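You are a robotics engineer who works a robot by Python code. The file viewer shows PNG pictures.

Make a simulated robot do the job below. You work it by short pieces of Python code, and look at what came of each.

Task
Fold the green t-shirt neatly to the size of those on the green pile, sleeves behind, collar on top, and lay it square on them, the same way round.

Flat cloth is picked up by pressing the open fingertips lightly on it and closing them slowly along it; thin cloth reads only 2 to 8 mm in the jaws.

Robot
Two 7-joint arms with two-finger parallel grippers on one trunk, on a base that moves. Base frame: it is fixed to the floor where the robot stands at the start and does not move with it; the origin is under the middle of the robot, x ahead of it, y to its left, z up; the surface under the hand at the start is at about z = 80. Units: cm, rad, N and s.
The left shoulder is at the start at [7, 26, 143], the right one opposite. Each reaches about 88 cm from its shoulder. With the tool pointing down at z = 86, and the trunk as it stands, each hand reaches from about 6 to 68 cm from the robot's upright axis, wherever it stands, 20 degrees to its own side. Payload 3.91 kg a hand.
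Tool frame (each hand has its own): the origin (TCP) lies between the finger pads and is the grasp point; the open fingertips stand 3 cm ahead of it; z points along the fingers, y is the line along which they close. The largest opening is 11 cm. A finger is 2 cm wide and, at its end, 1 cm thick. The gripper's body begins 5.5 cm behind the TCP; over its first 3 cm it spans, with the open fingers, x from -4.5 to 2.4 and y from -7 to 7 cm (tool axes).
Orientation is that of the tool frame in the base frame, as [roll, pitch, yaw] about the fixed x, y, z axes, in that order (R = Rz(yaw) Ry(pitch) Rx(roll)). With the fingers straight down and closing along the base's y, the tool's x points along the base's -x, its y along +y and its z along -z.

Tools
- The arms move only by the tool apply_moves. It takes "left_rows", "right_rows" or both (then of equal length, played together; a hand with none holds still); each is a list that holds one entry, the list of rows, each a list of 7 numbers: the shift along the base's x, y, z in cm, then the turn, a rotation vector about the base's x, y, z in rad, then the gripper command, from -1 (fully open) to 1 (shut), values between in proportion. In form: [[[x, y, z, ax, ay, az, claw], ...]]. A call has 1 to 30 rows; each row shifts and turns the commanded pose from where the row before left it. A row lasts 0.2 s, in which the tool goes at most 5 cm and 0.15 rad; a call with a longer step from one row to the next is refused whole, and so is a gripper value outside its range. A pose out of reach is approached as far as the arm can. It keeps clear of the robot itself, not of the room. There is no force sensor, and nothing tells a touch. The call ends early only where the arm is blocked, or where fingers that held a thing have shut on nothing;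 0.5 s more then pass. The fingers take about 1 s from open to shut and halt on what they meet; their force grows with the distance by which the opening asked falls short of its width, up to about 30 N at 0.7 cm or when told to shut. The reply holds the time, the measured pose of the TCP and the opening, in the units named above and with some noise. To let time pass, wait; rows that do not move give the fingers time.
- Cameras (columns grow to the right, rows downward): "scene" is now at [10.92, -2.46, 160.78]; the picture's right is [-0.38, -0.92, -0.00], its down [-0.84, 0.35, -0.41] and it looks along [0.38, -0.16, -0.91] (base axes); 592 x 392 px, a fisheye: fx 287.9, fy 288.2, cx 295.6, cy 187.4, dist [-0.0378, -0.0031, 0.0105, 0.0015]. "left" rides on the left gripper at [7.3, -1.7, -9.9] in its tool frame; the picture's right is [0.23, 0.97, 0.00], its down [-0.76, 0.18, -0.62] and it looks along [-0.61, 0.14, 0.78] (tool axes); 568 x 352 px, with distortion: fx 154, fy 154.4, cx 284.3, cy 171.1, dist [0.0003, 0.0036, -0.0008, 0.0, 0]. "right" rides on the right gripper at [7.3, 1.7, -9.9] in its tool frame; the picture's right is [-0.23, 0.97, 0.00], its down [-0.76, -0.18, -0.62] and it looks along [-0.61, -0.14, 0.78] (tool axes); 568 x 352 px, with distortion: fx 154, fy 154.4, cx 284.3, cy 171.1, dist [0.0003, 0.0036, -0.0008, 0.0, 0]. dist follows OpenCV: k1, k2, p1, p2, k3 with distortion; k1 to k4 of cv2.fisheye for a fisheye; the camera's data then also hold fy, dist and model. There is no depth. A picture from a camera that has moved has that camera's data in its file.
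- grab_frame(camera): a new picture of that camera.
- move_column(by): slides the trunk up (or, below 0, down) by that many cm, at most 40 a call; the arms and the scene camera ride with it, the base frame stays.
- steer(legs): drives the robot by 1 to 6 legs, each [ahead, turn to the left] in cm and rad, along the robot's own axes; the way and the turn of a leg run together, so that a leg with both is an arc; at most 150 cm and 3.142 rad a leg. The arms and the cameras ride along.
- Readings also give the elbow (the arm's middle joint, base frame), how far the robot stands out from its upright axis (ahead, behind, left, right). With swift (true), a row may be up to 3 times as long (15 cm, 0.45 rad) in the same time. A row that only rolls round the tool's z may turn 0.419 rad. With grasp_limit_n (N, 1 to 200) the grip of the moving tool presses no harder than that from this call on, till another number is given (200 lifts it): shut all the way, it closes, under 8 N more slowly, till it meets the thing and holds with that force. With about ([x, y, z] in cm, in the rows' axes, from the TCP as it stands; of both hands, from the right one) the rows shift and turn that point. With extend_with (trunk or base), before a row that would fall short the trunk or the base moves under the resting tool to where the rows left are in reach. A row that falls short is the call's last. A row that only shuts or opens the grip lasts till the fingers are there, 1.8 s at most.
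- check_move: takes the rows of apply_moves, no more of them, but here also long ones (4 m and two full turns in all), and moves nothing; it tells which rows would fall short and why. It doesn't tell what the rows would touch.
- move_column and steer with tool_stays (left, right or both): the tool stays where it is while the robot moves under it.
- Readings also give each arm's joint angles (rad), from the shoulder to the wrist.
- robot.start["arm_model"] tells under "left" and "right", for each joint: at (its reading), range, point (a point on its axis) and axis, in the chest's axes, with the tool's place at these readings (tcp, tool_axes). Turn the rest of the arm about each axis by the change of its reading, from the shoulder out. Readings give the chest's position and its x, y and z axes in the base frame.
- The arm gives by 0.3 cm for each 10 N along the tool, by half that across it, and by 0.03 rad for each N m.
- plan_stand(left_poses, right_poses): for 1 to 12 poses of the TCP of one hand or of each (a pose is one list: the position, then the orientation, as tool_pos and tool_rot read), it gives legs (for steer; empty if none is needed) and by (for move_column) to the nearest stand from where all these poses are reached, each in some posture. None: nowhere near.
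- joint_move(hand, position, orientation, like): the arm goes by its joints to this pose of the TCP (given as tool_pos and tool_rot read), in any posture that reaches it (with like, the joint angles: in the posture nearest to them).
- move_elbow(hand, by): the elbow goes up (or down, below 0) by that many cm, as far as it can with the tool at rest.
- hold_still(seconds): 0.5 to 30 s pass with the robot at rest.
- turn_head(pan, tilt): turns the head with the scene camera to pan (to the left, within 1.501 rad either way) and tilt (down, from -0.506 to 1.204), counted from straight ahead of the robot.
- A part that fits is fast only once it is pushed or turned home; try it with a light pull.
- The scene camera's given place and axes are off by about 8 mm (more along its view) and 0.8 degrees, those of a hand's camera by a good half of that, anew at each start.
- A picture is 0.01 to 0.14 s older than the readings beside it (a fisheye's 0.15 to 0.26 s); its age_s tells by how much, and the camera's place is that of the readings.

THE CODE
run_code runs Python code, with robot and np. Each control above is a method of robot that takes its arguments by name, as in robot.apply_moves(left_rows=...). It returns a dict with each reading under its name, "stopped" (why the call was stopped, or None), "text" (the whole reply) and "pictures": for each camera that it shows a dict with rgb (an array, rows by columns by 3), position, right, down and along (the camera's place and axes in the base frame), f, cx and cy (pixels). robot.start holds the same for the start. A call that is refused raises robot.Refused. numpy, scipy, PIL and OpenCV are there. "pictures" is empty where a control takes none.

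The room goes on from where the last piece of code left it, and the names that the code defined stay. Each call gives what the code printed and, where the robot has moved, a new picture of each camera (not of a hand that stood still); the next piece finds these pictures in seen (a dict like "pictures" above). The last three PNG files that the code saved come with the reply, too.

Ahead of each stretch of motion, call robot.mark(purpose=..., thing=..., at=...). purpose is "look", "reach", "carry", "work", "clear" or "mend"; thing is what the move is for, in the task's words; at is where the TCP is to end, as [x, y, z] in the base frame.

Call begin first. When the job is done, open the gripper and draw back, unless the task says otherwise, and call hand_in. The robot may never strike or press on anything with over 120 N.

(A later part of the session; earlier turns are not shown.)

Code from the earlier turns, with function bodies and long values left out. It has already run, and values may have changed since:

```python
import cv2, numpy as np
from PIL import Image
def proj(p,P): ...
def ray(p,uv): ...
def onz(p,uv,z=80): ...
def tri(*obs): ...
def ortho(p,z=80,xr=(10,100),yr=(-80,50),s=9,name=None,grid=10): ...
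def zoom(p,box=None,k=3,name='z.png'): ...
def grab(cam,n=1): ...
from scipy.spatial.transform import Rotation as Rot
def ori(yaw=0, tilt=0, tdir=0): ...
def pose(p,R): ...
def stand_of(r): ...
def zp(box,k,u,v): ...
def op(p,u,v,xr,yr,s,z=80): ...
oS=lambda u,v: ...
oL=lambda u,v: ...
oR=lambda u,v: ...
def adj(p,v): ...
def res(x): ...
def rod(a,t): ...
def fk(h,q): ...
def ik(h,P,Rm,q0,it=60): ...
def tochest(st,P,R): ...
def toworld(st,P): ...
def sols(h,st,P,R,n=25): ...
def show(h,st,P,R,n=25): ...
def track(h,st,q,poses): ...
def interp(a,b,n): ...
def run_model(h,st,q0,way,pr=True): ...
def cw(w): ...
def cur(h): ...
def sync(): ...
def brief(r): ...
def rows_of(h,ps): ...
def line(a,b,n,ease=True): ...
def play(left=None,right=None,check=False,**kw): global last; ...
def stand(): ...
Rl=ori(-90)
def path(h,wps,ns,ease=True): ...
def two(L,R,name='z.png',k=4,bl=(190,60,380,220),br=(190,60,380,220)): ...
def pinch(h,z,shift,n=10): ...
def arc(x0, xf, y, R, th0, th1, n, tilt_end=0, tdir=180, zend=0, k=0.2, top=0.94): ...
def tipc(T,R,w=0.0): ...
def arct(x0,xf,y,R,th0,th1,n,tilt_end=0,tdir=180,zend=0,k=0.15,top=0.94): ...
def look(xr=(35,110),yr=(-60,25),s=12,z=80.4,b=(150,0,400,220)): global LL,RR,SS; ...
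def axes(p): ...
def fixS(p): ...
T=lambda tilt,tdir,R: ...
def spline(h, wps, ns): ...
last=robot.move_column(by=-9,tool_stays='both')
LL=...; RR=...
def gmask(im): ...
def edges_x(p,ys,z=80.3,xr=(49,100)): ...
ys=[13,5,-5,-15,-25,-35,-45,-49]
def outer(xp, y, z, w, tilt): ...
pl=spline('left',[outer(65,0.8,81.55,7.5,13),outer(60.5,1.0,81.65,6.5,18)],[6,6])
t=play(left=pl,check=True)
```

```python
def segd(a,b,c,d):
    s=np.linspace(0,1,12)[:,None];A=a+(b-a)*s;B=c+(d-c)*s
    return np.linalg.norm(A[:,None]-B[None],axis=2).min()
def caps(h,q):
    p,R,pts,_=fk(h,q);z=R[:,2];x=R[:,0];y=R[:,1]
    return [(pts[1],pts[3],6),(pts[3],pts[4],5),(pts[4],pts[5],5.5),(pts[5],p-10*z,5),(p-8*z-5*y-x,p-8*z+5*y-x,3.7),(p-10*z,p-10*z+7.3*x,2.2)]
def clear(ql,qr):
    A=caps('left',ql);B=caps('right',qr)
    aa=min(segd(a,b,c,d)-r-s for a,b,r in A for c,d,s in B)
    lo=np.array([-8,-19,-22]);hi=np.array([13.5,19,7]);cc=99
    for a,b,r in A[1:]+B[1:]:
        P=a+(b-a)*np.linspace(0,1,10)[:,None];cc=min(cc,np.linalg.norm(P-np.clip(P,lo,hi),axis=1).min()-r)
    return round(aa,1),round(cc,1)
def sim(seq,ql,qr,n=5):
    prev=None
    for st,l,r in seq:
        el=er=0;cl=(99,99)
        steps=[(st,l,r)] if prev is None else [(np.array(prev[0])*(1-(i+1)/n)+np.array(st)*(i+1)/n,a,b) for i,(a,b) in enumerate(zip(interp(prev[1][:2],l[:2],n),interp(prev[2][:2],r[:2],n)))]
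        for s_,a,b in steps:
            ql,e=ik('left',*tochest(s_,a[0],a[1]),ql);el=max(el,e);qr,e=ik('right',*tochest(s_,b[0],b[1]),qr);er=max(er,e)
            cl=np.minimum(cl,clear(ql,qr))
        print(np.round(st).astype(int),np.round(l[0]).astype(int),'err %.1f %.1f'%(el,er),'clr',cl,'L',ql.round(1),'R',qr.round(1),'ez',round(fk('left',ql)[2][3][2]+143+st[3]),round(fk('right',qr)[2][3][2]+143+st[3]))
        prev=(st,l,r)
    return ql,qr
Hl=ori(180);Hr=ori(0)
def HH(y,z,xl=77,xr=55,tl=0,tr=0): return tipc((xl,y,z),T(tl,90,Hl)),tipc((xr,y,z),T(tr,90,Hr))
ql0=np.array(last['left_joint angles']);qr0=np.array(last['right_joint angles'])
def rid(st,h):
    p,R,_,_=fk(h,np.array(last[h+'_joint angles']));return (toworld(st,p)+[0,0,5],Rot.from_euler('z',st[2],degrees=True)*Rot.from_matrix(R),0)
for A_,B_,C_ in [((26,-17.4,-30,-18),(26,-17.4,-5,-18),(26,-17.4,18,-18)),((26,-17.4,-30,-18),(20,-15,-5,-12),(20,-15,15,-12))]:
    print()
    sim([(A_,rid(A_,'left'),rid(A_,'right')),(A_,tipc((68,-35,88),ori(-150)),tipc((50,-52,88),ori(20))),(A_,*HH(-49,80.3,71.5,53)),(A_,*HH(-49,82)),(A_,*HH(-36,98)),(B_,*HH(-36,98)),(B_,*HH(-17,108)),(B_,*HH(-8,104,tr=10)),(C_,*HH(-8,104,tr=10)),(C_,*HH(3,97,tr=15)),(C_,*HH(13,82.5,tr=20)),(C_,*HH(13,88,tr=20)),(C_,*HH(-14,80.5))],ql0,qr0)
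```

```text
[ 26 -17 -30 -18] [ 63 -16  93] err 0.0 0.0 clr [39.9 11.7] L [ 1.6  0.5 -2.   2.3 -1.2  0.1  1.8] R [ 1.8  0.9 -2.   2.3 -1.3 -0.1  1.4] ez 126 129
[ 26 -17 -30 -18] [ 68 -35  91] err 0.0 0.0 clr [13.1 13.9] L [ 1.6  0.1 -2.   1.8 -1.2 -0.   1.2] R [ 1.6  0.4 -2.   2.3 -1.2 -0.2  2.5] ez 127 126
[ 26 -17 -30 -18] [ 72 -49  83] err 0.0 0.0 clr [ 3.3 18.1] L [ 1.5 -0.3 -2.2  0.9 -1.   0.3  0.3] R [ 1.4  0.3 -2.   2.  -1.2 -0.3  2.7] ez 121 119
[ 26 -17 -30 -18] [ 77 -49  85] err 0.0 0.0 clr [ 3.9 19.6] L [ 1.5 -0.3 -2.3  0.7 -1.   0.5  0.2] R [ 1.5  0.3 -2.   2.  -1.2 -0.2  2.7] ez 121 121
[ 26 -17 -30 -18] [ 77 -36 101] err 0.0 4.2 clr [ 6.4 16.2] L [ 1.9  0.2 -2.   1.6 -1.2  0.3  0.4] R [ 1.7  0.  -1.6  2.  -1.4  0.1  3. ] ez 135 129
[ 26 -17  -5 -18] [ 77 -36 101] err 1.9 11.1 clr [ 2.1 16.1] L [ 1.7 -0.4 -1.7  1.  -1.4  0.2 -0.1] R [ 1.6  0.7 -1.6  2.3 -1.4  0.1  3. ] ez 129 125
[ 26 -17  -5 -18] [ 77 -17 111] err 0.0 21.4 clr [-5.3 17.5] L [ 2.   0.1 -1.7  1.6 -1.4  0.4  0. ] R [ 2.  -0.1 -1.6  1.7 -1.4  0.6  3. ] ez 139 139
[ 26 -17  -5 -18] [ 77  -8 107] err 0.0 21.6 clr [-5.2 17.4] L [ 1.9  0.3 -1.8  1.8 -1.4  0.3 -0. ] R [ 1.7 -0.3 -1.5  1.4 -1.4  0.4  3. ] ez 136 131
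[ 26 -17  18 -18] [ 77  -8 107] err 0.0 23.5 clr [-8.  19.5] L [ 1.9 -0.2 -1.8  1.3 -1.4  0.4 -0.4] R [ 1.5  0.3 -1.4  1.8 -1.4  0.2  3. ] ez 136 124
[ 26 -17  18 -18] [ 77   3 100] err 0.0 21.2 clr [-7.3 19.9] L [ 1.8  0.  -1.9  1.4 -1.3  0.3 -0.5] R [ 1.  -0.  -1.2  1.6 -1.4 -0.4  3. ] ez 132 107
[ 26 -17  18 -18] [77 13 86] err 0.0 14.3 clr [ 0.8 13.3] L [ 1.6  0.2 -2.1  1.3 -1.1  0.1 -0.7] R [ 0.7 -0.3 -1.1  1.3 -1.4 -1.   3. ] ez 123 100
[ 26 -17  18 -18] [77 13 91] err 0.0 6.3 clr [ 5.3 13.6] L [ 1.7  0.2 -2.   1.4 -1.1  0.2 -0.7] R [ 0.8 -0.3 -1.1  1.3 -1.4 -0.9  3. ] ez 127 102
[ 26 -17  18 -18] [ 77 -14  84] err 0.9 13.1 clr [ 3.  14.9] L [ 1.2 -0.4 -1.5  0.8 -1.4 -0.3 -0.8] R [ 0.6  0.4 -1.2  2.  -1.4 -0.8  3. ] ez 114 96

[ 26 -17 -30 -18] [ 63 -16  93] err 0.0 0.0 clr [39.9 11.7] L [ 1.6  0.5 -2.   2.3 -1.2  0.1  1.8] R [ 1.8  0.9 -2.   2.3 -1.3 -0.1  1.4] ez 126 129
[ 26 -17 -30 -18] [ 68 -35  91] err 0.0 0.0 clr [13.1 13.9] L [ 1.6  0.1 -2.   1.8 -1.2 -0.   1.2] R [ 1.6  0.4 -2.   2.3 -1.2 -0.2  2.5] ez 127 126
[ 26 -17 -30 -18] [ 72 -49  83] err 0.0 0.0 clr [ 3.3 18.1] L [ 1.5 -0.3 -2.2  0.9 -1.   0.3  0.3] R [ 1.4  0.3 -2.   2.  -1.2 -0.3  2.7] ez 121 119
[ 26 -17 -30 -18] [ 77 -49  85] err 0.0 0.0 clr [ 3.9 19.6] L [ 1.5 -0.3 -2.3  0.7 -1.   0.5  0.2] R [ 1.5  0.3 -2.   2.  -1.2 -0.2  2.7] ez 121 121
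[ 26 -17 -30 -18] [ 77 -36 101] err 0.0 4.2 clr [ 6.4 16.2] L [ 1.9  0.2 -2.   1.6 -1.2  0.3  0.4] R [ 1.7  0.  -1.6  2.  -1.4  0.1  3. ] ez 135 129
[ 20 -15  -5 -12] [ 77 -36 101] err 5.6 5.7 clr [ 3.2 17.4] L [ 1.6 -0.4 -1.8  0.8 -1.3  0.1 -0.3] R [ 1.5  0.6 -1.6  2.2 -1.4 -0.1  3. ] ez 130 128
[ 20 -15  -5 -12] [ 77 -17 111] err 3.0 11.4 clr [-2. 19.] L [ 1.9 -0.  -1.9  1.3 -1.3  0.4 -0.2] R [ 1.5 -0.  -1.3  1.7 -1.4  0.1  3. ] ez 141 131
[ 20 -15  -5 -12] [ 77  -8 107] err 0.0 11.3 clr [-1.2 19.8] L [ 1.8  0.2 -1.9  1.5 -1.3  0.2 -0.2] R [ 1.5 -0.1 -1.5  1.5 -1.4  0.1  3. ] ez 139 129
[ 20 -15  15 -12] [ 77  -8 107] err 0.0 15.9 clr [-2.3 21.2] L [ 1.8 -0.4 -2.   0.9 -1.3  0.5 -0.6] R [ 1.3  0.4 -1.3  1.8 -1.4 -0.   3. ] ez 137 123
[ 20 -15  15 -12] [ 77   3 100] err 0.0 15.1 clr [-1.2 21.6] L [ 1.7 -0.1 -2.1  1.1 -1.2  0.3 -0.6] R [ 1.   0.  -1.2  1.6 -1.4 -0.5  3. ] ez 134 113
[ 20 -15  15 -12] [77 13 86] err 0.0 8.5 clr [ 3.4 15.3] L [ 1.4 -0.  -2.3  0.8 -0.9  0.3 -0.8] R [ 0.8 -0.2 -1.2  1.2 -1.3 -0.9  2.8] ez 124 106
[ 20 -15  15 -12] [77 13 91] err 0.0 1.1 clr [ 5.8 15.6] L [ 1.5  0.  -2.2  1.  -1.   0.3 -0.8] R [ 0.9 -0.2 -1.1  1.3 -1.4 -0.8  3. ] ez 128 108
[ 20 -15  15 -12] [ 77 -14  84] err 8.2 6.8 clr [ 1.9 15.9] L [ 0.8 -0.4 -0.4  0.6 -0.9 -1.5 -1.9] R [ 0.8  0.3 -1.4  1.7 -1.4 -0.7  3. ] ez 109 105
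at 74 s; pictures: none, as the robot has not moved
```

```python
Hr=ori(180)
def HH(y,z,xl=77,xr=55,tl=0,tr=0,fl=0,fr=0): return tipc((xl,y,z),T(fl,0,T(tl,90,Hl))),tipc((xr,y,z),T(fr,0,T(tr,90,Hr)))
for A_,B_,C_ in [((26,-17.4,-32,-16),(26,-17.4,-8,-8),(26,-17.4,10,-8)),((26,-17.4,-32,-16),(26,-17.4,0,-10),(26,-17.4,0,-10))]:
    print()
    sim([(A_,rid(A_,'left'),rid(A_,'right')),(A_,tipc((68,-35,88),ori(-150)),tipc((50,-52,88),ori(150))),(A_,*HH(-49,80.3,71.5,53)),(A_,*HH(-49,82)),(A_,*HH(-28,103)),(B_,*HH(-28,103,tl=-0)),(B_,*HH(-17,109)),(B_,*HH(-8,105,tr=10)),(C_,*HH(-8,105,tr=10)),(C_,*HH(3,97,tr=18)),(C_,*HH(13,82.5,tr=25)),(C_,*HH(13,88,tr=25)),(C_,*HH(-14,80.5))],ql0,qr0)
```

```text
[ 26 -17 -32 -16] [ 63 -17  95] err 0.0 0.0 clr [39.9 11.7] L [ 1.6  0.5 -2.   2.3 -1.2  0.1  1.8] R [ 1.8  0.9 -2.   2.3 -1.3 -0.1  1.4] ez 128 131
[ 26 -17 -32 -16] [ 68 -35  91] err 0.0 0.0 clr [11.8 13.9] L [ 1.6  0.1 -2.   1.8 -1.2 -0.1  1.2] R [ 1.6  0.4 -2.   2.2 -1.2 -0.2  0.1] ez 127 126
[ 26 -17 -32 -16] [ 72 -49  83] err 0.0 0.0 clr [ 3.7 19.9] L [ 1.5 -0.3 -2.2  0.9 -1.   0.2  0.3] R [ 1.4  0.3 -2.1  1.9 -1.1 -0.3 -0.5] ez 121 120
[ 26 -17 -32 -16] [ 77 -49  85] err 0.0 0.0 clr [ 4.2 21.1] L [ 1.5 -0.3 -2.3  0.8 -1.   0.4  0.2] R [ 1.5  0.2 -2.   1.9 -1.1 -0.3 -0.5] ez 122 122
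[ 26 -17 -32 -16] [ 77 -28 106] err 0.0 0.0 clr [7.5 9.5] L [ 2.   0.4 -2.   1.9 -1.2  0.2  0.5] R [ 1.9 -0.2 -1.6  2.1 -1.3  0.2  0.2] ez 139 137
[ 26 -17  -8  -8] [ 77 -28 106] err 0.0 0.0 clr [ 6.3 10.3] L [ 1.8 -0.2 -2.   1.4 -1.1  0.3  0.1] R [ 1.7  0.  -1.8  2.4 -1.3 -0.1  0.6] ez 141 138
[ 26 -17  -8  -8] [ 77 -17 112] err 0.0 0.0 clr [6.6 9. ] L [ 1.9  0.2 -2.   1.7 -1.2  0.3  0.1] R [ 1.8 -0.2 -1.6  2.2 -1.3  0.1  0.7] ez 146 143
[ 26 -17  -8  -8] [ 77  -8 108] err 0.0 0.0 clr [7.5 8.8] L [ 1.9  0.4 -2.   1.9 -1.1  0.1  0.1] R [ 1.7 -0.3 -1.7  2.  -1.2 -0.1  0.6] ez 144 139
[ 26 -17  10  -8] [ 77  -8 108] err 0.0 0.0 clr [5.5 9.5] L [ 1.8 -0.1 -2.   1.5 -1.1  0.3 -0.2] R [ 1.7 -0.1 -1.7  2.2 -1.3 -0.1  0.9] ez 143 139
[ 26 -17  10  -8] [ 77   3 100] err 0.0 0.0 clr [ 6.2 10.8] L [ 1.7  0.2 -2.2  1.6 -1.   0.1 -0.3] R [ 1.5 -0.3 -1.8  1.8 -1.1 -0.4  0.6] ez 139 130
[ 26 -17  10  -8] [77 13 86] err 0.0 0.0 clr [ 7.8 12.2] L [ 1.4  0.3 -2.3  1.3 -0.8  0.1 -0.6] R [ 1.1 -0.4 -2.   1.2 -0.8 -0.4  0. ] ez 128 117
[ 26 -17  10  -8] [77 13 91] err 0.0 0.0 clr [ 7.8 13.9] L [ 1.6  0.3 -2.3  1.4 -0.9  0.1 -0.6] R [ 1.1 -0.4 -1.9  1.4 -0.9 -0.5  0.2] ez 133 120
[ 26 -17  10  -8] [ 77 -14  84] err 0.0 0.0 clr [ 3.1 13.1] L [ 1.3 -0.3 -2.3  0.8 -0.9  0.2 -0.4] R [ 1.1 -0.  -2.   1.8 -1.2 -0.5  0.5] ez 123 117

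[ 26 -17 -32 -16] [ 63 -17  95] err 0.0 0.0 clr [39.9 11.7] L [ 1.6  0.5 -2.   2.3 -1.2  0.1  1.8] R [ 1.8  0.9 -2.   2.3 -1.3 -0.1  1.4] ez 128 131
[ 26 -17 -32 -16] [ 68 -35  91] err 0.0 0.0 clr [11.8 13.9] L [ 1.6  0.1 -2.   1.8 -1.2 -0.1  1.2] R [ 1.6  0.4 -2.   2.2 -1.2 -0.2  0.1] ez 127 126
[ 26 -17 -32 -16] [ 72 -49  83] err 0.0 0.0 clr [ 3.7 19.9] L [ 1.5 -0.3 -2.2  0.9 -1.   0.2  0.3] R [ 1.4  0.3 -2.1  1.9 -1.1 -0.3 -0.5] ez 121 120
[ 26 -17 -32 -16] [ 77 -49  85] err 0.0 0.0 clr [ 4.2 21.1] L [ 1.5 -0.3 -2.3  0.8 -1.   0.4  0.2] R [ 1.5  0.2 -2.   1.9 -1.1 -0.3 -0.5] ez 122 122
[ 26 -17 -32 -16] [ 77 -28 106] err 0.0 0.0 clr [7.5 9.5] L [ 2.   0.4 -2.   1.9 -1.2  0.2  0.5] R [ 1.9 -0.2 -1.6  2.1 -1.3  0.2  0.2] ez 139 137
[ 26 -17   0 -10] [ 77 -28 106] err 0.0 0.7 clr [ 5.5 10.4] L [ 1.8 -0.4 -2.   1.2 -1.1  0.4 -0. ] R [ 2.3 -0.3 -2.5  2.5 -0.3 -0.2  0.7] ez 140 155
[ 26 -17   0 -10] [ 77 -17 112] err 0.0 0.0 clr [6.9 9.1] L [ 1.9 -0.  -2.   1.6 -1.2  0.4  0. ] R [ 2.5 -0.4 -2.2  2.3 -0.3  0.2  0.9] ez 145 160
[ 26 -17   0 -10] [ 77  -8 108] err 0.0 0.0 clr [7.5 9.3] L [ 1.9  0.2 -2.   1.7 -1.1  0.2 -0. ] R [ 2.2 -0.4 -2.1  2.1 -0.5  0.   0.9] ez 143 152
[ 26 -17   0 -10] [ 77  -8 108] err 0.0 0.0 clr [7.7 9.9] L [ 1.9  0.2 -2.   1.7 -1.1  0.2 -0. ] R [ 2.2 -0.4 -2.1  2.1 -0.5  0.   0.9] ez 143 152
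[ 26 -17   0 -10] [ 77   3 100] err 0.0 0.0 clr [ 7.7 10. ] L [ 1.8  0.4 -2.2  1.8 -1.   0.1 -0.2] R [ 1.3 -0.4 -1.6  1.7 -1.3 -0.4  0.4] ez 138 125
[ 26 -17   0 -10] [77 13 86] err 0.0 2.0 clr [7.7 9.6] L [ 1.5  0.5 -2.3  1.5 -0.8 -0.  -0.6] R [ 0.6 -0.4 -1.3  1.2 -0.9 -0.9 -0.7] ez 128 105
[ 26 -17   0 -10] [77 13 91] err 0.0 5.1 clr [ 7.9 10.3] L [ 1.6  0.6 -2.3  1.7 -0.9 -0.  -0.5] R [ 0.9 -0.4 -1.6  1.3 -1.1 -0.6 -0.2] ez 133 112
[ 26 -17   0 -10] [ 77 -14  84] err 0.0 0.6 clr [ 6.6 10.6] L [ 1.4 -0.1 -2.2  1.2 -0.9  0.  -0.2] R [ 1.  -0.1 -1.9  1.7 -1.4 -0.5  0.3] ez 124 114
at 74 s; pictures: none, as the robot has not moved
```

```python
robot.mark(purpose="reach",thing="both hem corners of the green t-shirt",at=[71.5,-49,88])
last=robot.move_column(by=5);sync()
last=robot.steer(legs=[[0,-0.53]],tool_stays='right');brief(last);sync()
S10=grab('scene',4);ortho(fixS(S10),z=80.6,xr=(45,95),yr=(-60,25),s=14,grid=5,name='o.png')
pl=spline('left',[tipc((69,-34,87.5),ori(-140),4.5),tipc((71.6,-48.8,85.5),Hl,4.2)],[8,7])
pr=spline('right',[tipc((55.5,-49,87.5),ori(145),4),tipc((53,-47.3,85.5),Hr,4.2)],[8,7])
t=play(left=pl,right=pr,check=True)
```

```text
stopped stopped in leg 1: the robot was blocked (the scanner: something stands in the base's way); the commanded pose is now the measured one t 82.9 base [26.36, -17.38, -0.533] chest z 127.03
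  left [63.17, -16.65, 90.4] [-2.826, 0.004, 1.063] gap 6.44 q [1.534, 0.489, -2.012, 2.232, -1.168, 0.01, 1.716] elb [83.3, -3.0, 124.4]
  right [63.58, -49.88, 91.91] [3.14, -0.002, -1.576] gap 2.9 q [1.607, 0.192, -1.953, 1.724, -1.196, -0.021, 0.991] elb [49.4, -66.3, 127.3]
every row is in reach
at 83 s; pictures: scene, right, left, o.png
```

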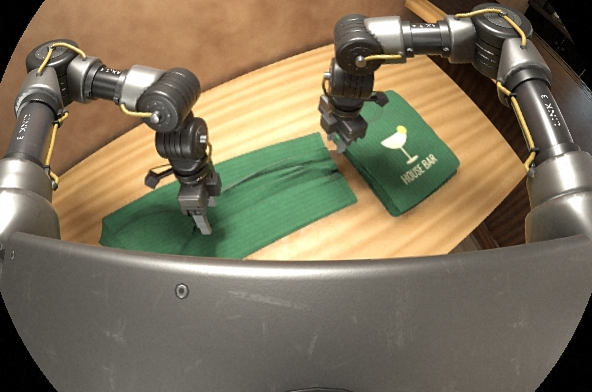

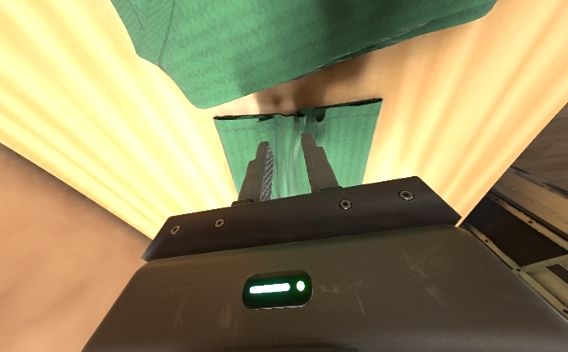

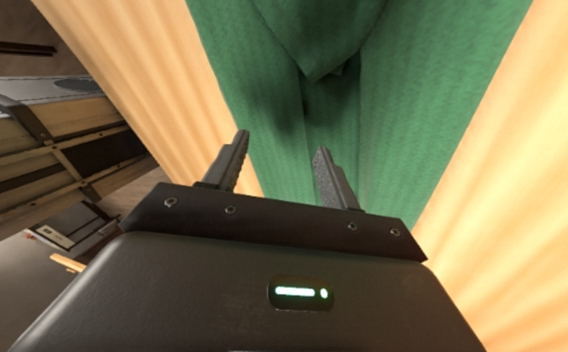

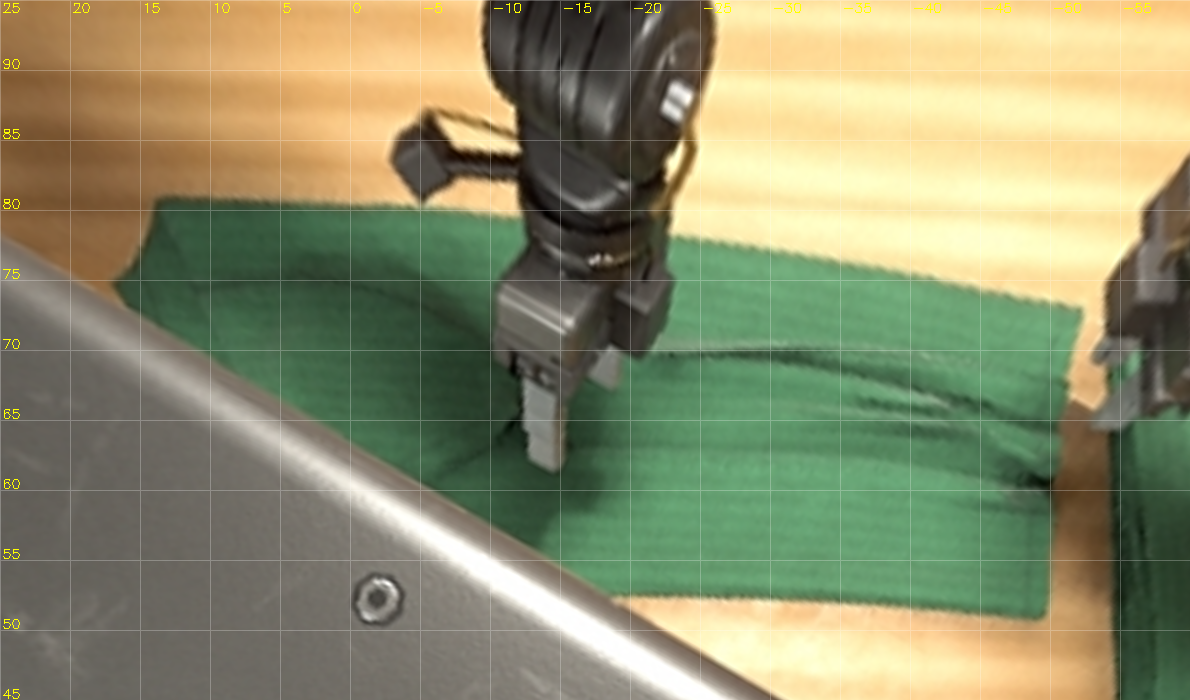

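```python
R10=grab('right',3)
robot.mark(purpose="reach",thing="both hem corners of the green t-shirt",at=[71.6,-48.8,88.5])
play(left=pl,right=pr)
LL=grab('left',3);RR=grab('right',3)
ims=[ortho(p,z=80.7,xr=(46,82),yr=(-58,-36),s=20,grid=2) for p in (R10,LL,RR)]
Image.fromarray(np.hstack(ims)).save('o.png');two(LL,RR,k=3,bl=(150,0,400,220),br=(150,0,400,220))
```

```text
stopped None t 86.5 base [26.36, -17.38, -0.533] chest z 126.86
  left [71.56, -48.78, 88.5] [-3.142, 0.004, -0.002] gap 4.34 q [1.574, -0.246, -2.154, 1.065, -1.047, 0.276, 0.347] elb [70.8, -27.0, 125.3]
  right [53.04, -47.29, 88.5] [3.142, -0.002, -0.003] gap 4.09 q [1.599, 0.222, -2.114, 2.107, -1.086, -0.243, -0.284] elb [48.5, -67.3, 126.3]
at 86 s; pictures: scene, right, left, o.png, z.png
```

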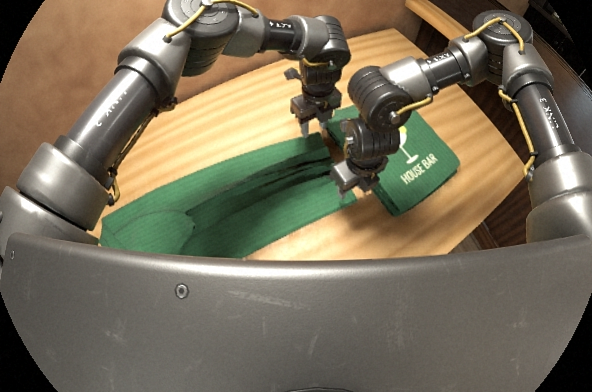

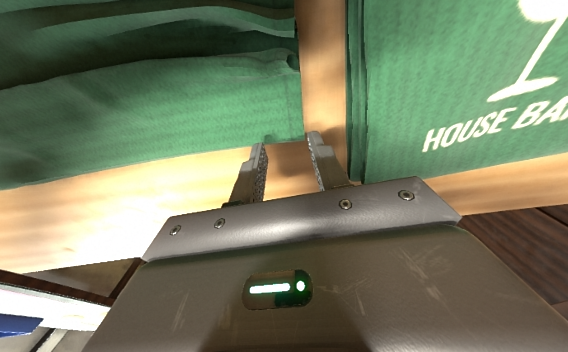

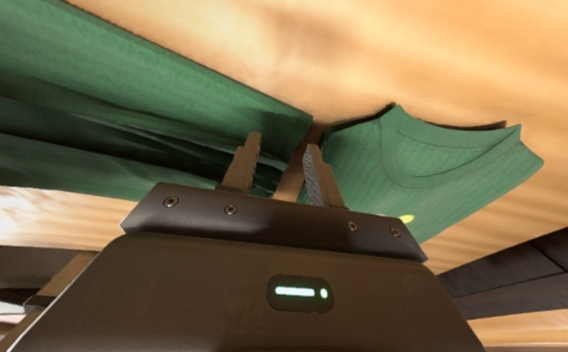

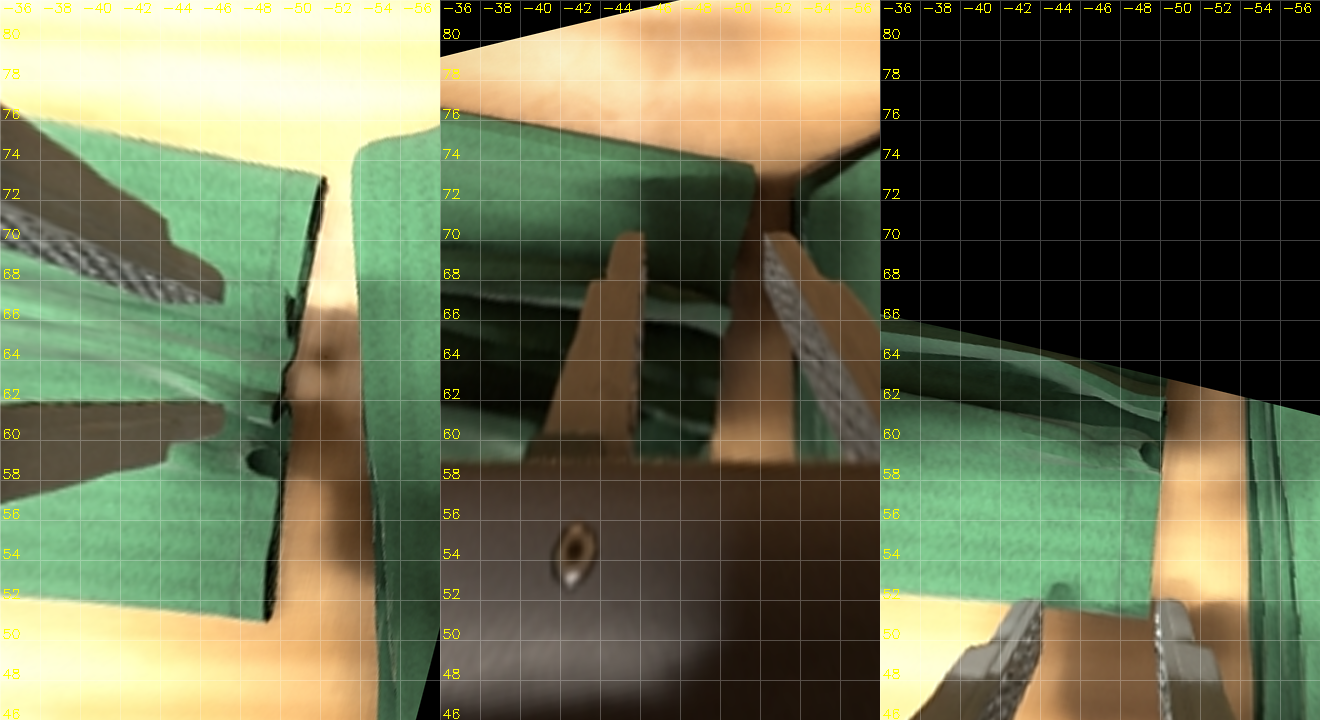

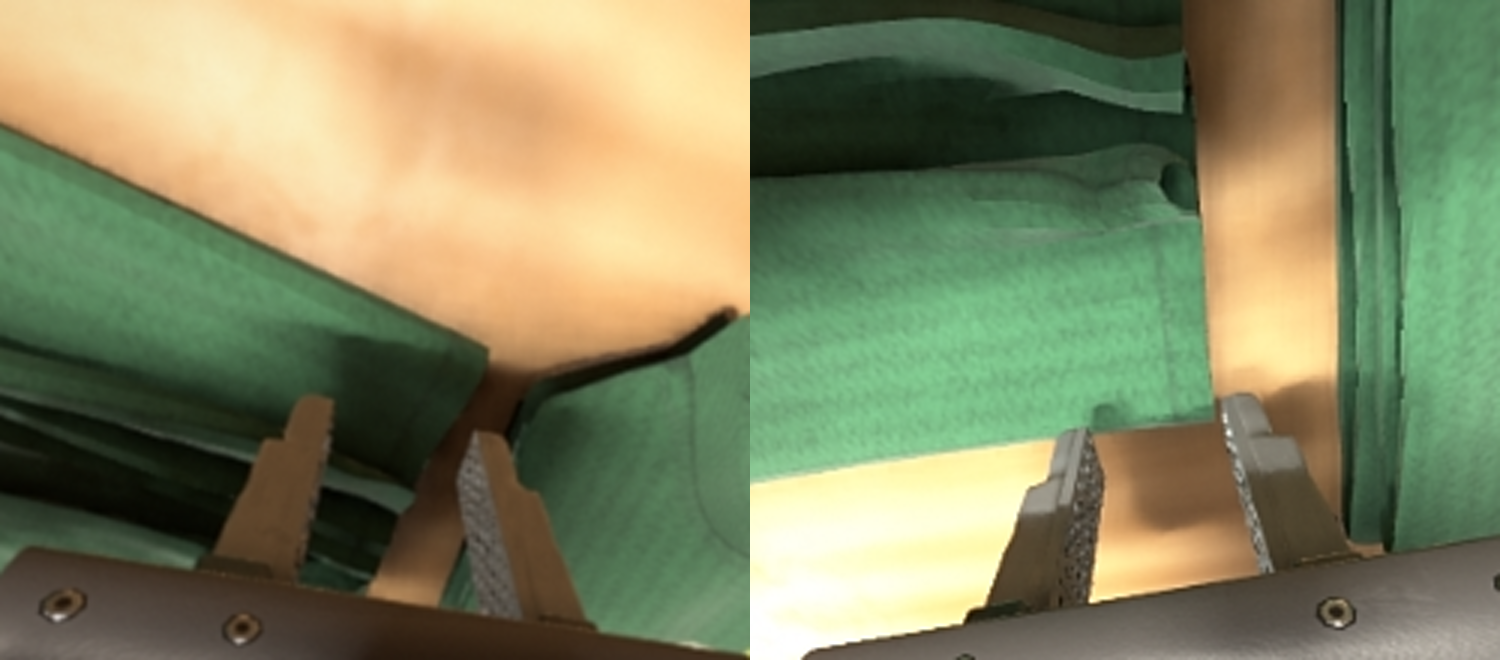

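```python
robot.mark(purpose="reach",thing="pinch both hem corners of the green t-shirt",at=[72.4,-47,83.2])
Pl=ori(170);Pr=ori(175)
pl=spline('left',[tipc((72.15,-48.7,82.5),Pl,4.2),tipc((72.15,-48.7,80.17),Pl,4.2)],[4,4]);pr=spline('right',[tipc((53.25,-46.8,82.5),Pr,4.2),tipc((53.25,-46.8,80.17),Pr,4.2)],[4,4])
play(left=pl,right=pr)
LL=grab('left',2);RR=grab('right',2);two(LL,RR,name='z0.png')
if not last['stopped']:
    play(left=pinch('left',83.15,[0.3,1.65,0],10),right=pinch('right',83.15,[0.15,1.68,0],10))
    LL=grab('left',2);RR=grab('right',2);two(LL,RR)
```

```text
stopped None t 88.5 base [26.36, -17.38, -0.533] chest z 127.06
  left [72.14, -48.73, 83.49] [3.138, 0.002, -0.175] gap 4.16 q [1.435, -0.274, -2.159, 0.883, -1.047, 0.232, 0.049] elb [69.5, -27.4, 120.5]
  right [53.28, -46.8, 83.49] [3.138, -0.002, -0.087] gap 4.09 q [1.478, 0.197, -2.152, 1.983, -1.045, -0.314, -0.291] elb [48.7, -66.5, 121.9]
stopped None t 91.3 base [26.36, -17.38, -0.533] chest z 127.03
  left [72.36, -47.19, 83.46] [3.136, -0.002, -0.173] gap 0.4 q [1.447, -0.213, -2.131, 0.991, -1.045, 0.175, 0.08] elb [71.2, -26.0, 120.9]
  right [53.41, -45.21, 83.48] [3.136, 0.003, -0.089] gap 0.68 q [1.47, 0.155, -2.14, 1.979, -1.066, -0.312, -0.244] elb [49.7, -65.2, 121.6]
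at 92 s; pictures: scene, right, left, z0.png, z.png
```

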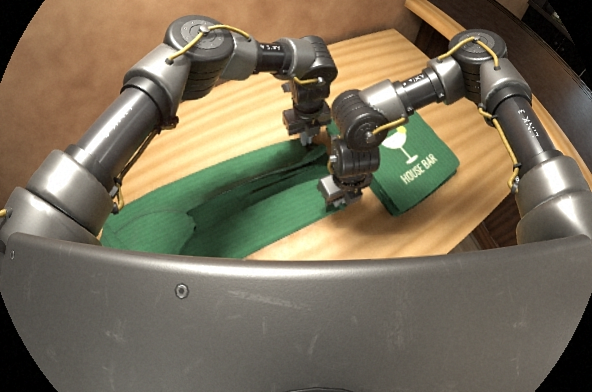

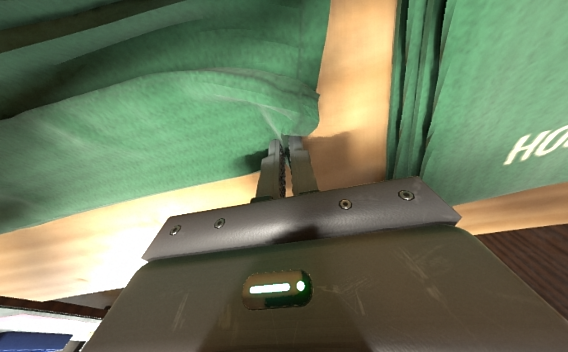

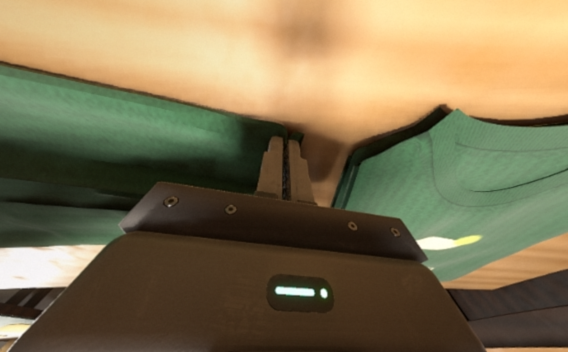

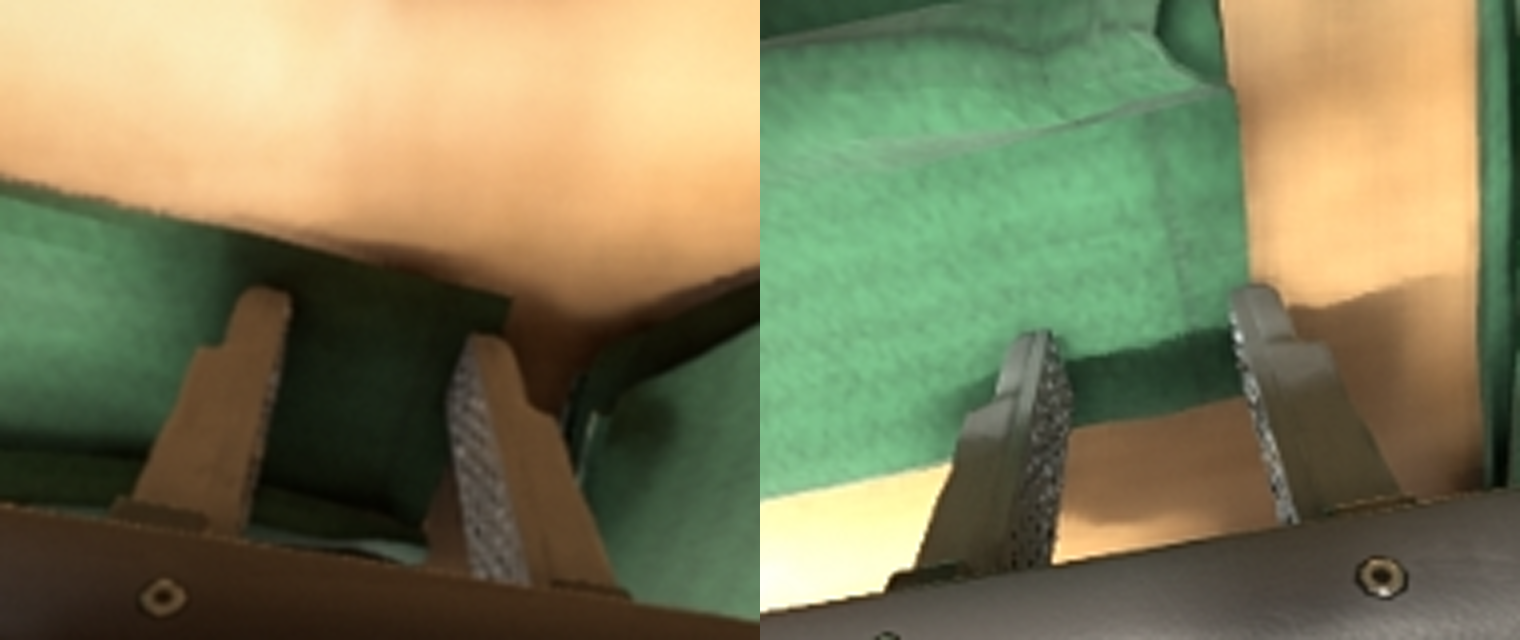

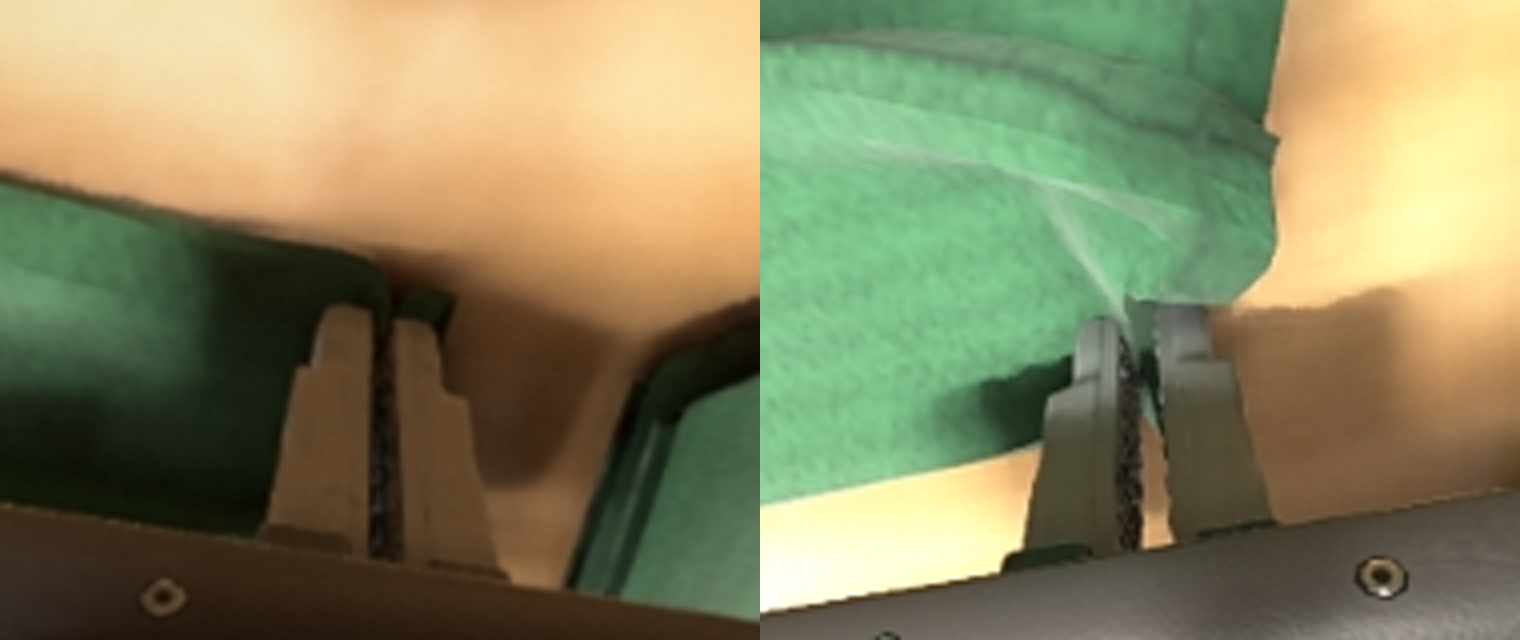

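```python
robot.mark(purpose="mend",thing="spread the rucked hem of the green t-shirt",at=[77.8,-46.5,84.5])
pl=spline('left',[tipc((72.6,-47.2,81.2),Pl),tipc((77.8,-46.6,81.6),Hl)],[2,7]);pr=spline('right',[tipc((53.4,-45.3,81.2),Pr),tipc((54.7,-46.5,81.6),Hr)],[2,7])
t=play(left=pl,right=pr,check=True)
if 'every row' in t:
    play(left=pl,right=pr);look(xr=(45,95),yr=(-60,25),s=14,z=80.6);print(edges_x(fixS(SS),ys,xr=(45,90)))
```

```text
every row is in reach
stopped None t 94.0 base [26.36, -17.38, -0.533] chest z 127.03
  left [77.81, -46.57, 84.61] [-3.14, 0.003, -0.003] gap 0.4 q [1.449, -0.197, -2.138, 0.82, -1.079, 0.269, 0.08] elb [71.7, -25.5, 120.9]
  right [54.82, -46.49, 84.62] [3.14, 0.004, -0.005] gap 0.67 q [1.506, 0.178, -2.129, 1.96, -1.059, -0.264, -0.372] elb [49.3, -66.0, 122.9]
[(13, 71.1, 80.9), (5, 66.4, 80.7), (-5, 60.7, 80.2), (-15, 54.7, 79.4), (-25, 52.3, 79.1), (-35, 52.3, 79.2), (-45, 52.6, 78.7), (-49, 62.5, 77.2)]
at 94 s; pictures: scene, right, left, o.png, z.png
```

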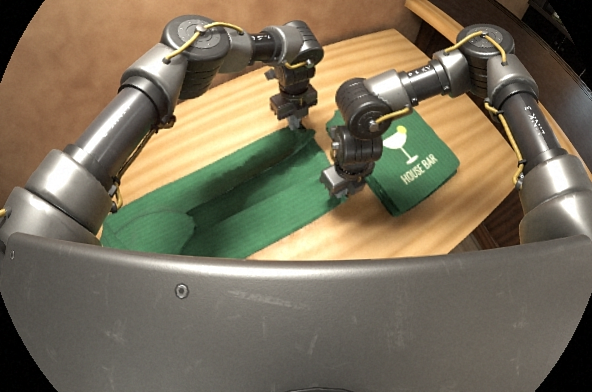

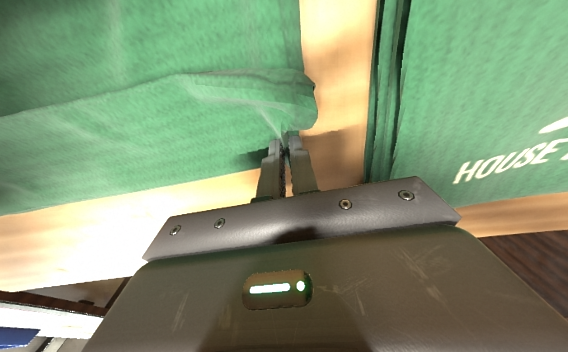

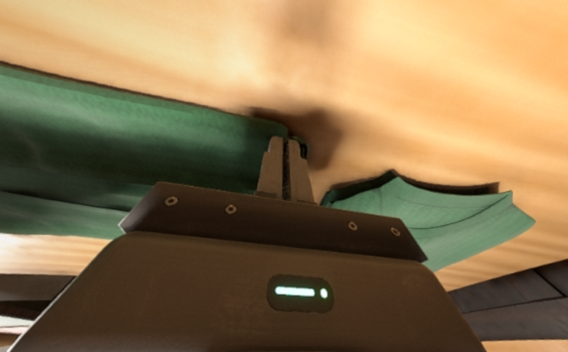

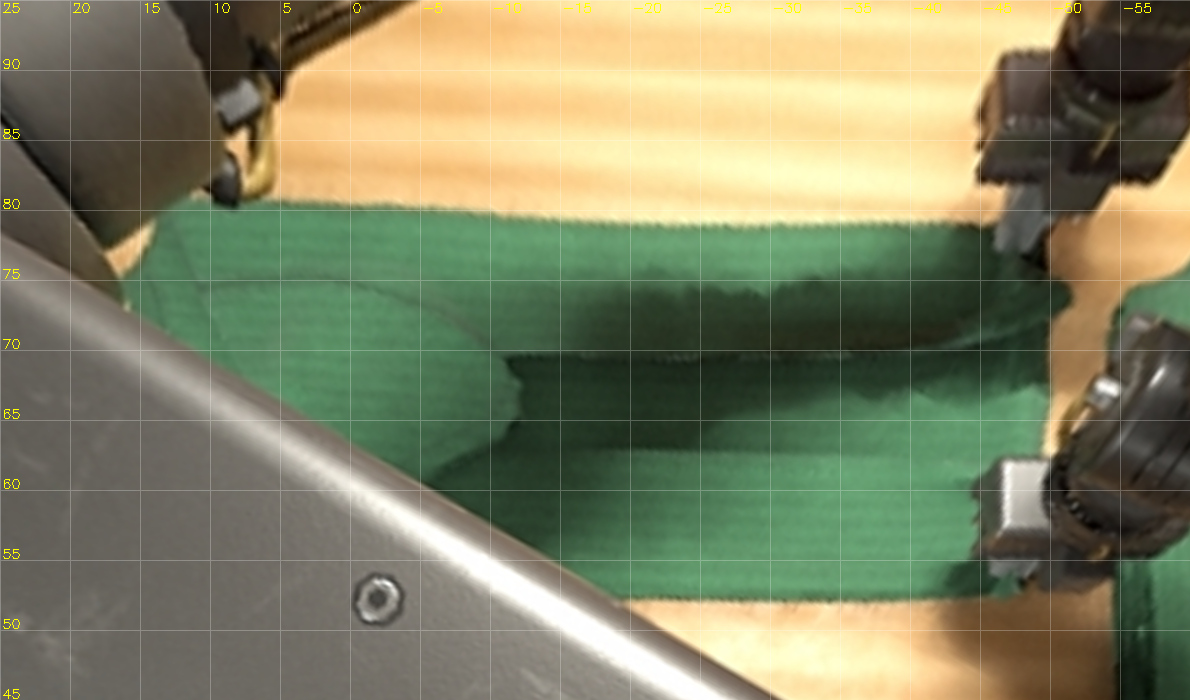

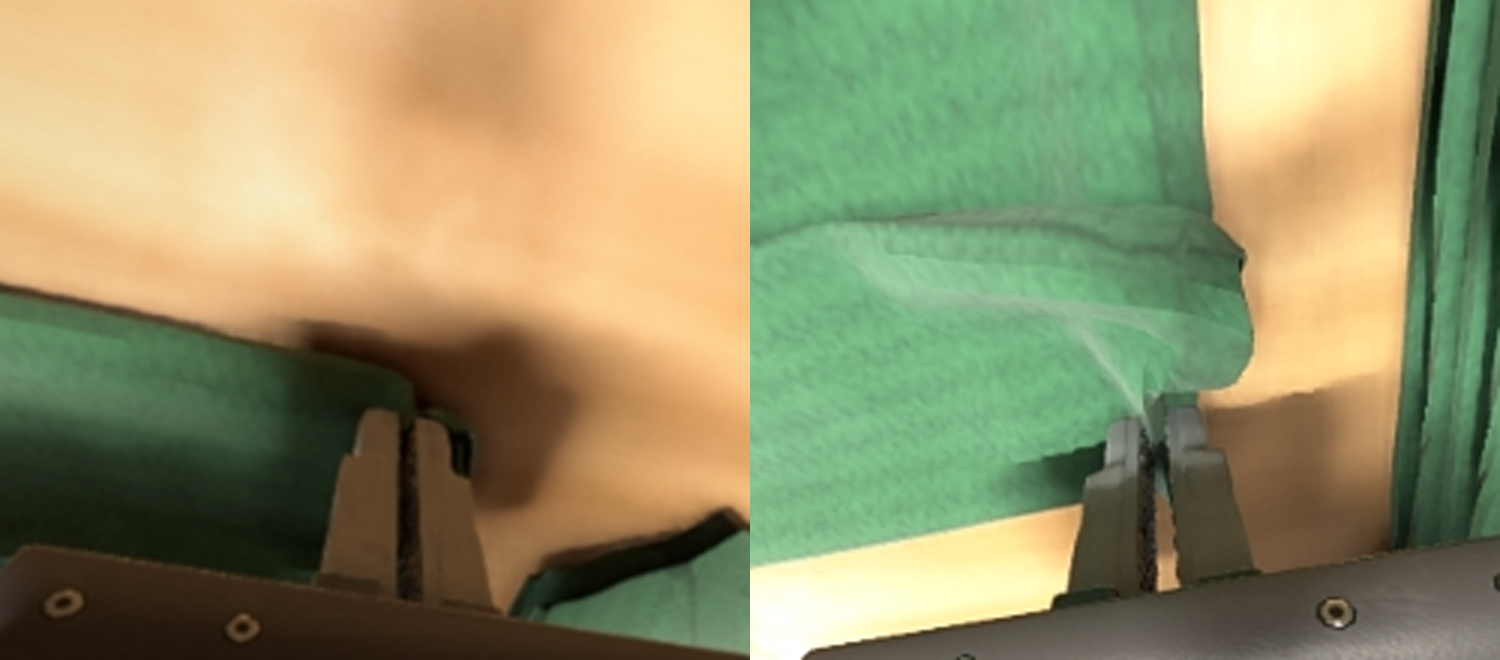

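```python
robot.mark(purpose="work",thing="fold the green t-shirt in half, hem to the shoulders",at=[78.7,11,86])
def half(th,side):
    # side 0 = left (far corner), 1 = right (near corner)
    x0,x1,y0,y1=[(77.8,78.7,-46.6,10.9),(54.75,55.8,-46.5,11.9)][side]
    t=np.radians(th);r=(y1-y0)/2;yf=(y0+y1)/2;k=0.22 if th<90 else 0.15
    rr=1-k*np.sin(2*t)**2;u=max(0,(th-90)/90);s=th/180
    z=80.4+r*rr*0.95*np.sin(t)+1.2*max(0,1-th/30)+2.4*u*u
    tilt=[0,18][side]*u
    return tipc((x0+(x1-x0)*s,yf-r*rr*np.cos(t),z),T(tilt,90,Hl))
ths=np.linspace(0,80,19)[1:]
pl=[half(a,0) for a in ths];pr=[half(a,1) for a in ths]
t=play(left=pl,right=pr,check=True)
print(pl[-1][0],pr[-1][0])
st0=stand();ql=np.array(last['left_joint angles']);qr=np.array(last['right_joint angles'])
for thm in (70,80):
  for hd,tr_ in ((8,-8),):
    B_=(st0[0],st0[1],hd,tr_);A2=(st0[0],st0[1],st0[2],tr_)
    sim([(st0,half(0,0),half(0,1)),(st0,half(45,0),half(45,1)),(st0,half(thm,0),half(thm,1)),(A2,half(thm,0),half(thm,1)),(B_,half(thm,0),half(thm,1))]+[(B_,half(a,0),half(a,1)) for a in (100,135,180)],ql,qr);print()
```

```text
every row is in reach
[ 78.2        -22.71390552 109.60535001] [ 55.21666667 -22.24003622 110.01552071]
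[ 26 -17 -31 -16] [ 78 -47  85] err 0.0 0.0 clr [ 8.1 20.3] L [ 1.4 -0.2 -2.1  0.8 -1.1  0.3  0.1] R [ 1.5  0.2 -2.1  2.  -1.1 -0.3 -0.4] ez 121 123
[ 26 -17 -31 -16] [ 78 -34  98] err 0.0 0.0 clr [ 8.5 12.2] L [ 1.7  0.3 -1.9  1.7 -1.3  0.1  0.4] R [ 1.8 -0.1 -1.8  2.1 -1.2  0.   0.1] ez 132 134
[ 26 -17 -31 -16] [ 78 -27 107] err 0.0 0.0 clr [8.5 8.8] L [ 1.9  0.5 -1.8  1.9 -1.4  0.2  0.4] R [ 1.9 -0.3 -1.6  2.1 -1.3  0.2  0.3] ez 137 140
[ 26 -17 -31  -8] [ 78 -27 107] err 0.0 0.0 clr [8.5 8.7] L [ 1.7  0.4 -1.9  1.9 -1.3  0.1  0.4] R [ 1.8 -0.3 -1.8  2.  -1.2  0.1  0.2] ez 140 142
[ 26 -17   8  -8] [ 78 -27 107] err 3.0 5.1 clr [5.  9.8] L [ 1.6 -0.4 -1.7  1.  -1.4  0.  -0.3] R [ 2.2 -0.2 -2.5  2.5 -0.4 -0.2  0.8] ez 135 155
[ 26 -17   8  -8] [ 78 -13 110] err 1.2 1.4 clr [6.  9.1] L [ 1.7 -0.1 -1.7  1.3 -1.4  0.2 -0.3] R [ 2.4 -0.4 -2.2  2.3 -0.4  0.1  1. ] ez 139 158
[ 26 -17   8  -8] [ 78  -1 100] err 0.0 0.0 clr [ 8.5 10.4] L [ 1.5  0.2 -1.8  1.5 -1.3  0.  -0.4] R [ 1.7 -0.4 -2.   1.8 -1.  -0.1  0.7] ez 133 137
[ 26 -17   8  -8] [79 11 86] err 0.0 0.5 clr [ 8.5 10.9] L [ 1.3  0.3 -2.   1.2 -1.  -0.1 -0.8] R [ 0.7 -0.4 -1.3  1.1 -1.1 -0.9 -0.5] ez 125 109

[ 26 -17 -31 -16] [ 78 -47  85] err 0.0 0.0 clr [ 8.1 20.3] L [ 1.4 -0.2 -2.1  0.8 -1.1  0.3  0.1] R [ 1.5  0.2 -2.1  2.  -1.1 -0.3 -0.4] ez 121 123
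[ 26 -17 -31 -16] [ 78 -34  98] err 0.0 0.0 clr [ 8.5 12.2] L [ 1.7  0.3 -1.9  1.7 -1.3  0.1  0.4] R [ 1.8 -0.1 -1.8  2.1 -1.2  0.   0.1] ez 132 134
[ 26 -17 -31 -16] [ 78 -23 110] err 0.0 0.0 clr [8.5 6.7] L [ 2.   0.6 -1.8  2.  -1.4  0.3  0.4] R [ 2.  -0.3 -1.6  2.  -1.3  0.3  0.3] ez 139 142
[ 26 -17 -31  -8] [ 78 -23 110] err 0.0 0.5 clr [8.4 6.7] L [ 1.8  0.6 -1.9  2.  -1.3  0.1  0.4] R [ 1.7 -0.4 -1.6  2.  -1.4  0.1  0.2] ez 142 139
[ 26 -17   8  -8] [ 78 -23 110] err 0.3 1.0 clr [4.7 8.4] L [ 1.7 -0.4 -1.7  1.  -1.4  0.2 -0.3] R [ 2.4 -0.4 -2.5  2.5 -0.1 -0.1  0.8] ez 138 160
[ 26 -17   8  -8] [ 78 -13 110] err 0.0 0.0 clr [7.5 9.2] L [ 1.7 -0.1 -1.7  1.3 -1.4  0.2 -0.3] R [ 2.4 -0.4 -2.2  2.3 -0.4  0.1  1. ] ez 139 158
[ 26 -17   8  -8] [ 78  -1 100] err 0.0 0.0 clr [ 8.5 10.4] L [ 1.5  0.2 -1.8  1.5 -1.3  0.  -0.4] R [ 1.7 -0.4 -2.   1.8 -1.  -0.1  0.7] ez 133 137
[ 26 -17   8  -8] [79 11 86] err 0.0 0.5 clr [ 8.5 10.9] L [ 1.3  0.3 -2.   1.2 -1.  -0.1 -0.8] R [ 0.7 -0.4 -1.3  1.1 -1.1 -0.9 -0.5] ez 125 109
at 94 s; pictures: scene
```

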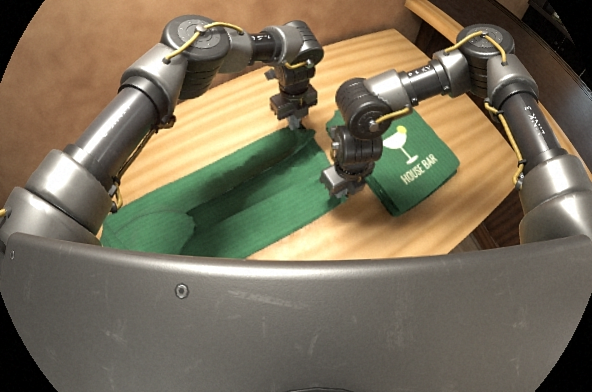

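```python
robot.mark(purpose="work",thing="fold the green t-shirt in half, hem to the shoulders",at=[78.2,-22.7,109.6])
play(left=pl,right=pr)
if not last['stopped']:
    last=robot.steer(legs=[[0,0.40]],tool_stays='both');brief(last)
    look(xr=(45,95),yr=(-60,25),s=14,z=80.6);zoom(SS,(100,30,460,290),3,'o.png')
    st0=stand();ql=np.array(last['left_joint angles']);qr=np.array(last['right_joint angles'])
    B_=(st0[0],st0[1],14,st0[3])
    sim([(st0,half(a,0),half(a,1)) for a in (80,100,115)]+[(B_,half(a,0),half(a,1)) for a in (115,135,160,180)],ql,qr)
```

```text
stopped None t 99.1 base [26.36, -17.38, -0.533] chest z 127.02
  left [78.1, -22.67, 109.68] [-3.14, 0.003, -0.003] gap 0.4 q [2.068, 0.538, -1.983, 2.046, -1.248, 0.314, 0.431] elb [80.5, 0.5, 142.1]
  right [55.34, -22.15, 110.05] [-3.142, 0.005, -0.004] gap 0.67 q [2.082, -0.349, -1.607, 1.984, -1.171, 0.353, 0.293] elb [53.2, -45.1, 143.8]
stopped None t 103.4 base [26.19, -17.0, -0.139] chest z 127.03
  left [78.07, -22.85, 109.71] [-3.138, -0.002, -0.007] gap 0.4 q [2.005, 0.0, -1.944, 1.553, -1.208, 0.44, 0.112] elb [71.0, -0.2, 141.9]
  right [55.29, -22.28, 110.02] [-3.138, 0.003, -0.005] gap 0.67 q [2.03, -0.054, -1.607, 2.327, -1.197, 0.288, 0.723] elb [63.9, -43.7, 143.6]
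[ 26 -17  -8 -16] [ 78 -23 110] err 0.0 0.0 clr [8.5 9.2] L [ 2.  -0.  -2.   1.5 -1.2  0.4  0.1] R [ 2.  -0.  -1.6  2.3 -1.2  0.3  0.7] ez 142 144
[ 26 -17  -8 -16] [ 78 -13 110] err 0.0 0.0 clr [8.5 8. ] L [ 2.   0.2 -2.   1.8 -1.2  0.4  0.1] R [ 2.  -0.3 -1.6  2.1 -1.2  0.3  0.7] ez 143 143
[ 26 -17  -8 -16] [ 78  -7 106] err 0.0 1.0 clr [8.1 7.7] L [ 2.   0.4 -2.   1.9 -1.2  0.3  0. ] R [ 1.9 -0.4 -1.6  1.9 -1.2  0.2  0.6] ez 140 137
[ 26 -17  14 -16] [ 78  -7 106] err 0.0 0.0 clr [4.6 8.7] L [ 1.9 -0.1 -2.   1.4 -1.1  0.5 -0.3] R [ 1.9 -0.1 -1.6  2.2 -1.3  0.1  1. ] ez 139 138
[ 26 -17  14 -16] [ 78  -1 100] err 0.0 0.0 clr [ 4.9 11.2] L [ 1.9 -0.  -2.1  1.5 -1.1  0.3 -0.3] R [ 1.7 -0.2 -1.7  2.  -1.2 -0.1  0.9] ez 136 132
[ 26 -17  14 -16] [79  7 94] err 0.0 0.0 clr [ 6.9 13.1] L [ 1.7  0.1 -2.2  1.4 -1.   0.2 -0.5] R [ 1.6 -0.3 -1.8  1.7 -1.1 -0.2  0.7] ez 132 126
[ 26 -17  14 -16] [79 11 86] err 0.0 0.0 clr [ 8.  14.6] L [ 1.6  0.1 -2.3  1.3 -0.9  0.2 -0.6] R [ 1.3 -0.4 -1.9  1.4 -1.  -0.3  0.4] ez 126 118
at 106 s; pictures: scene, right, left, z.png, o.png
```

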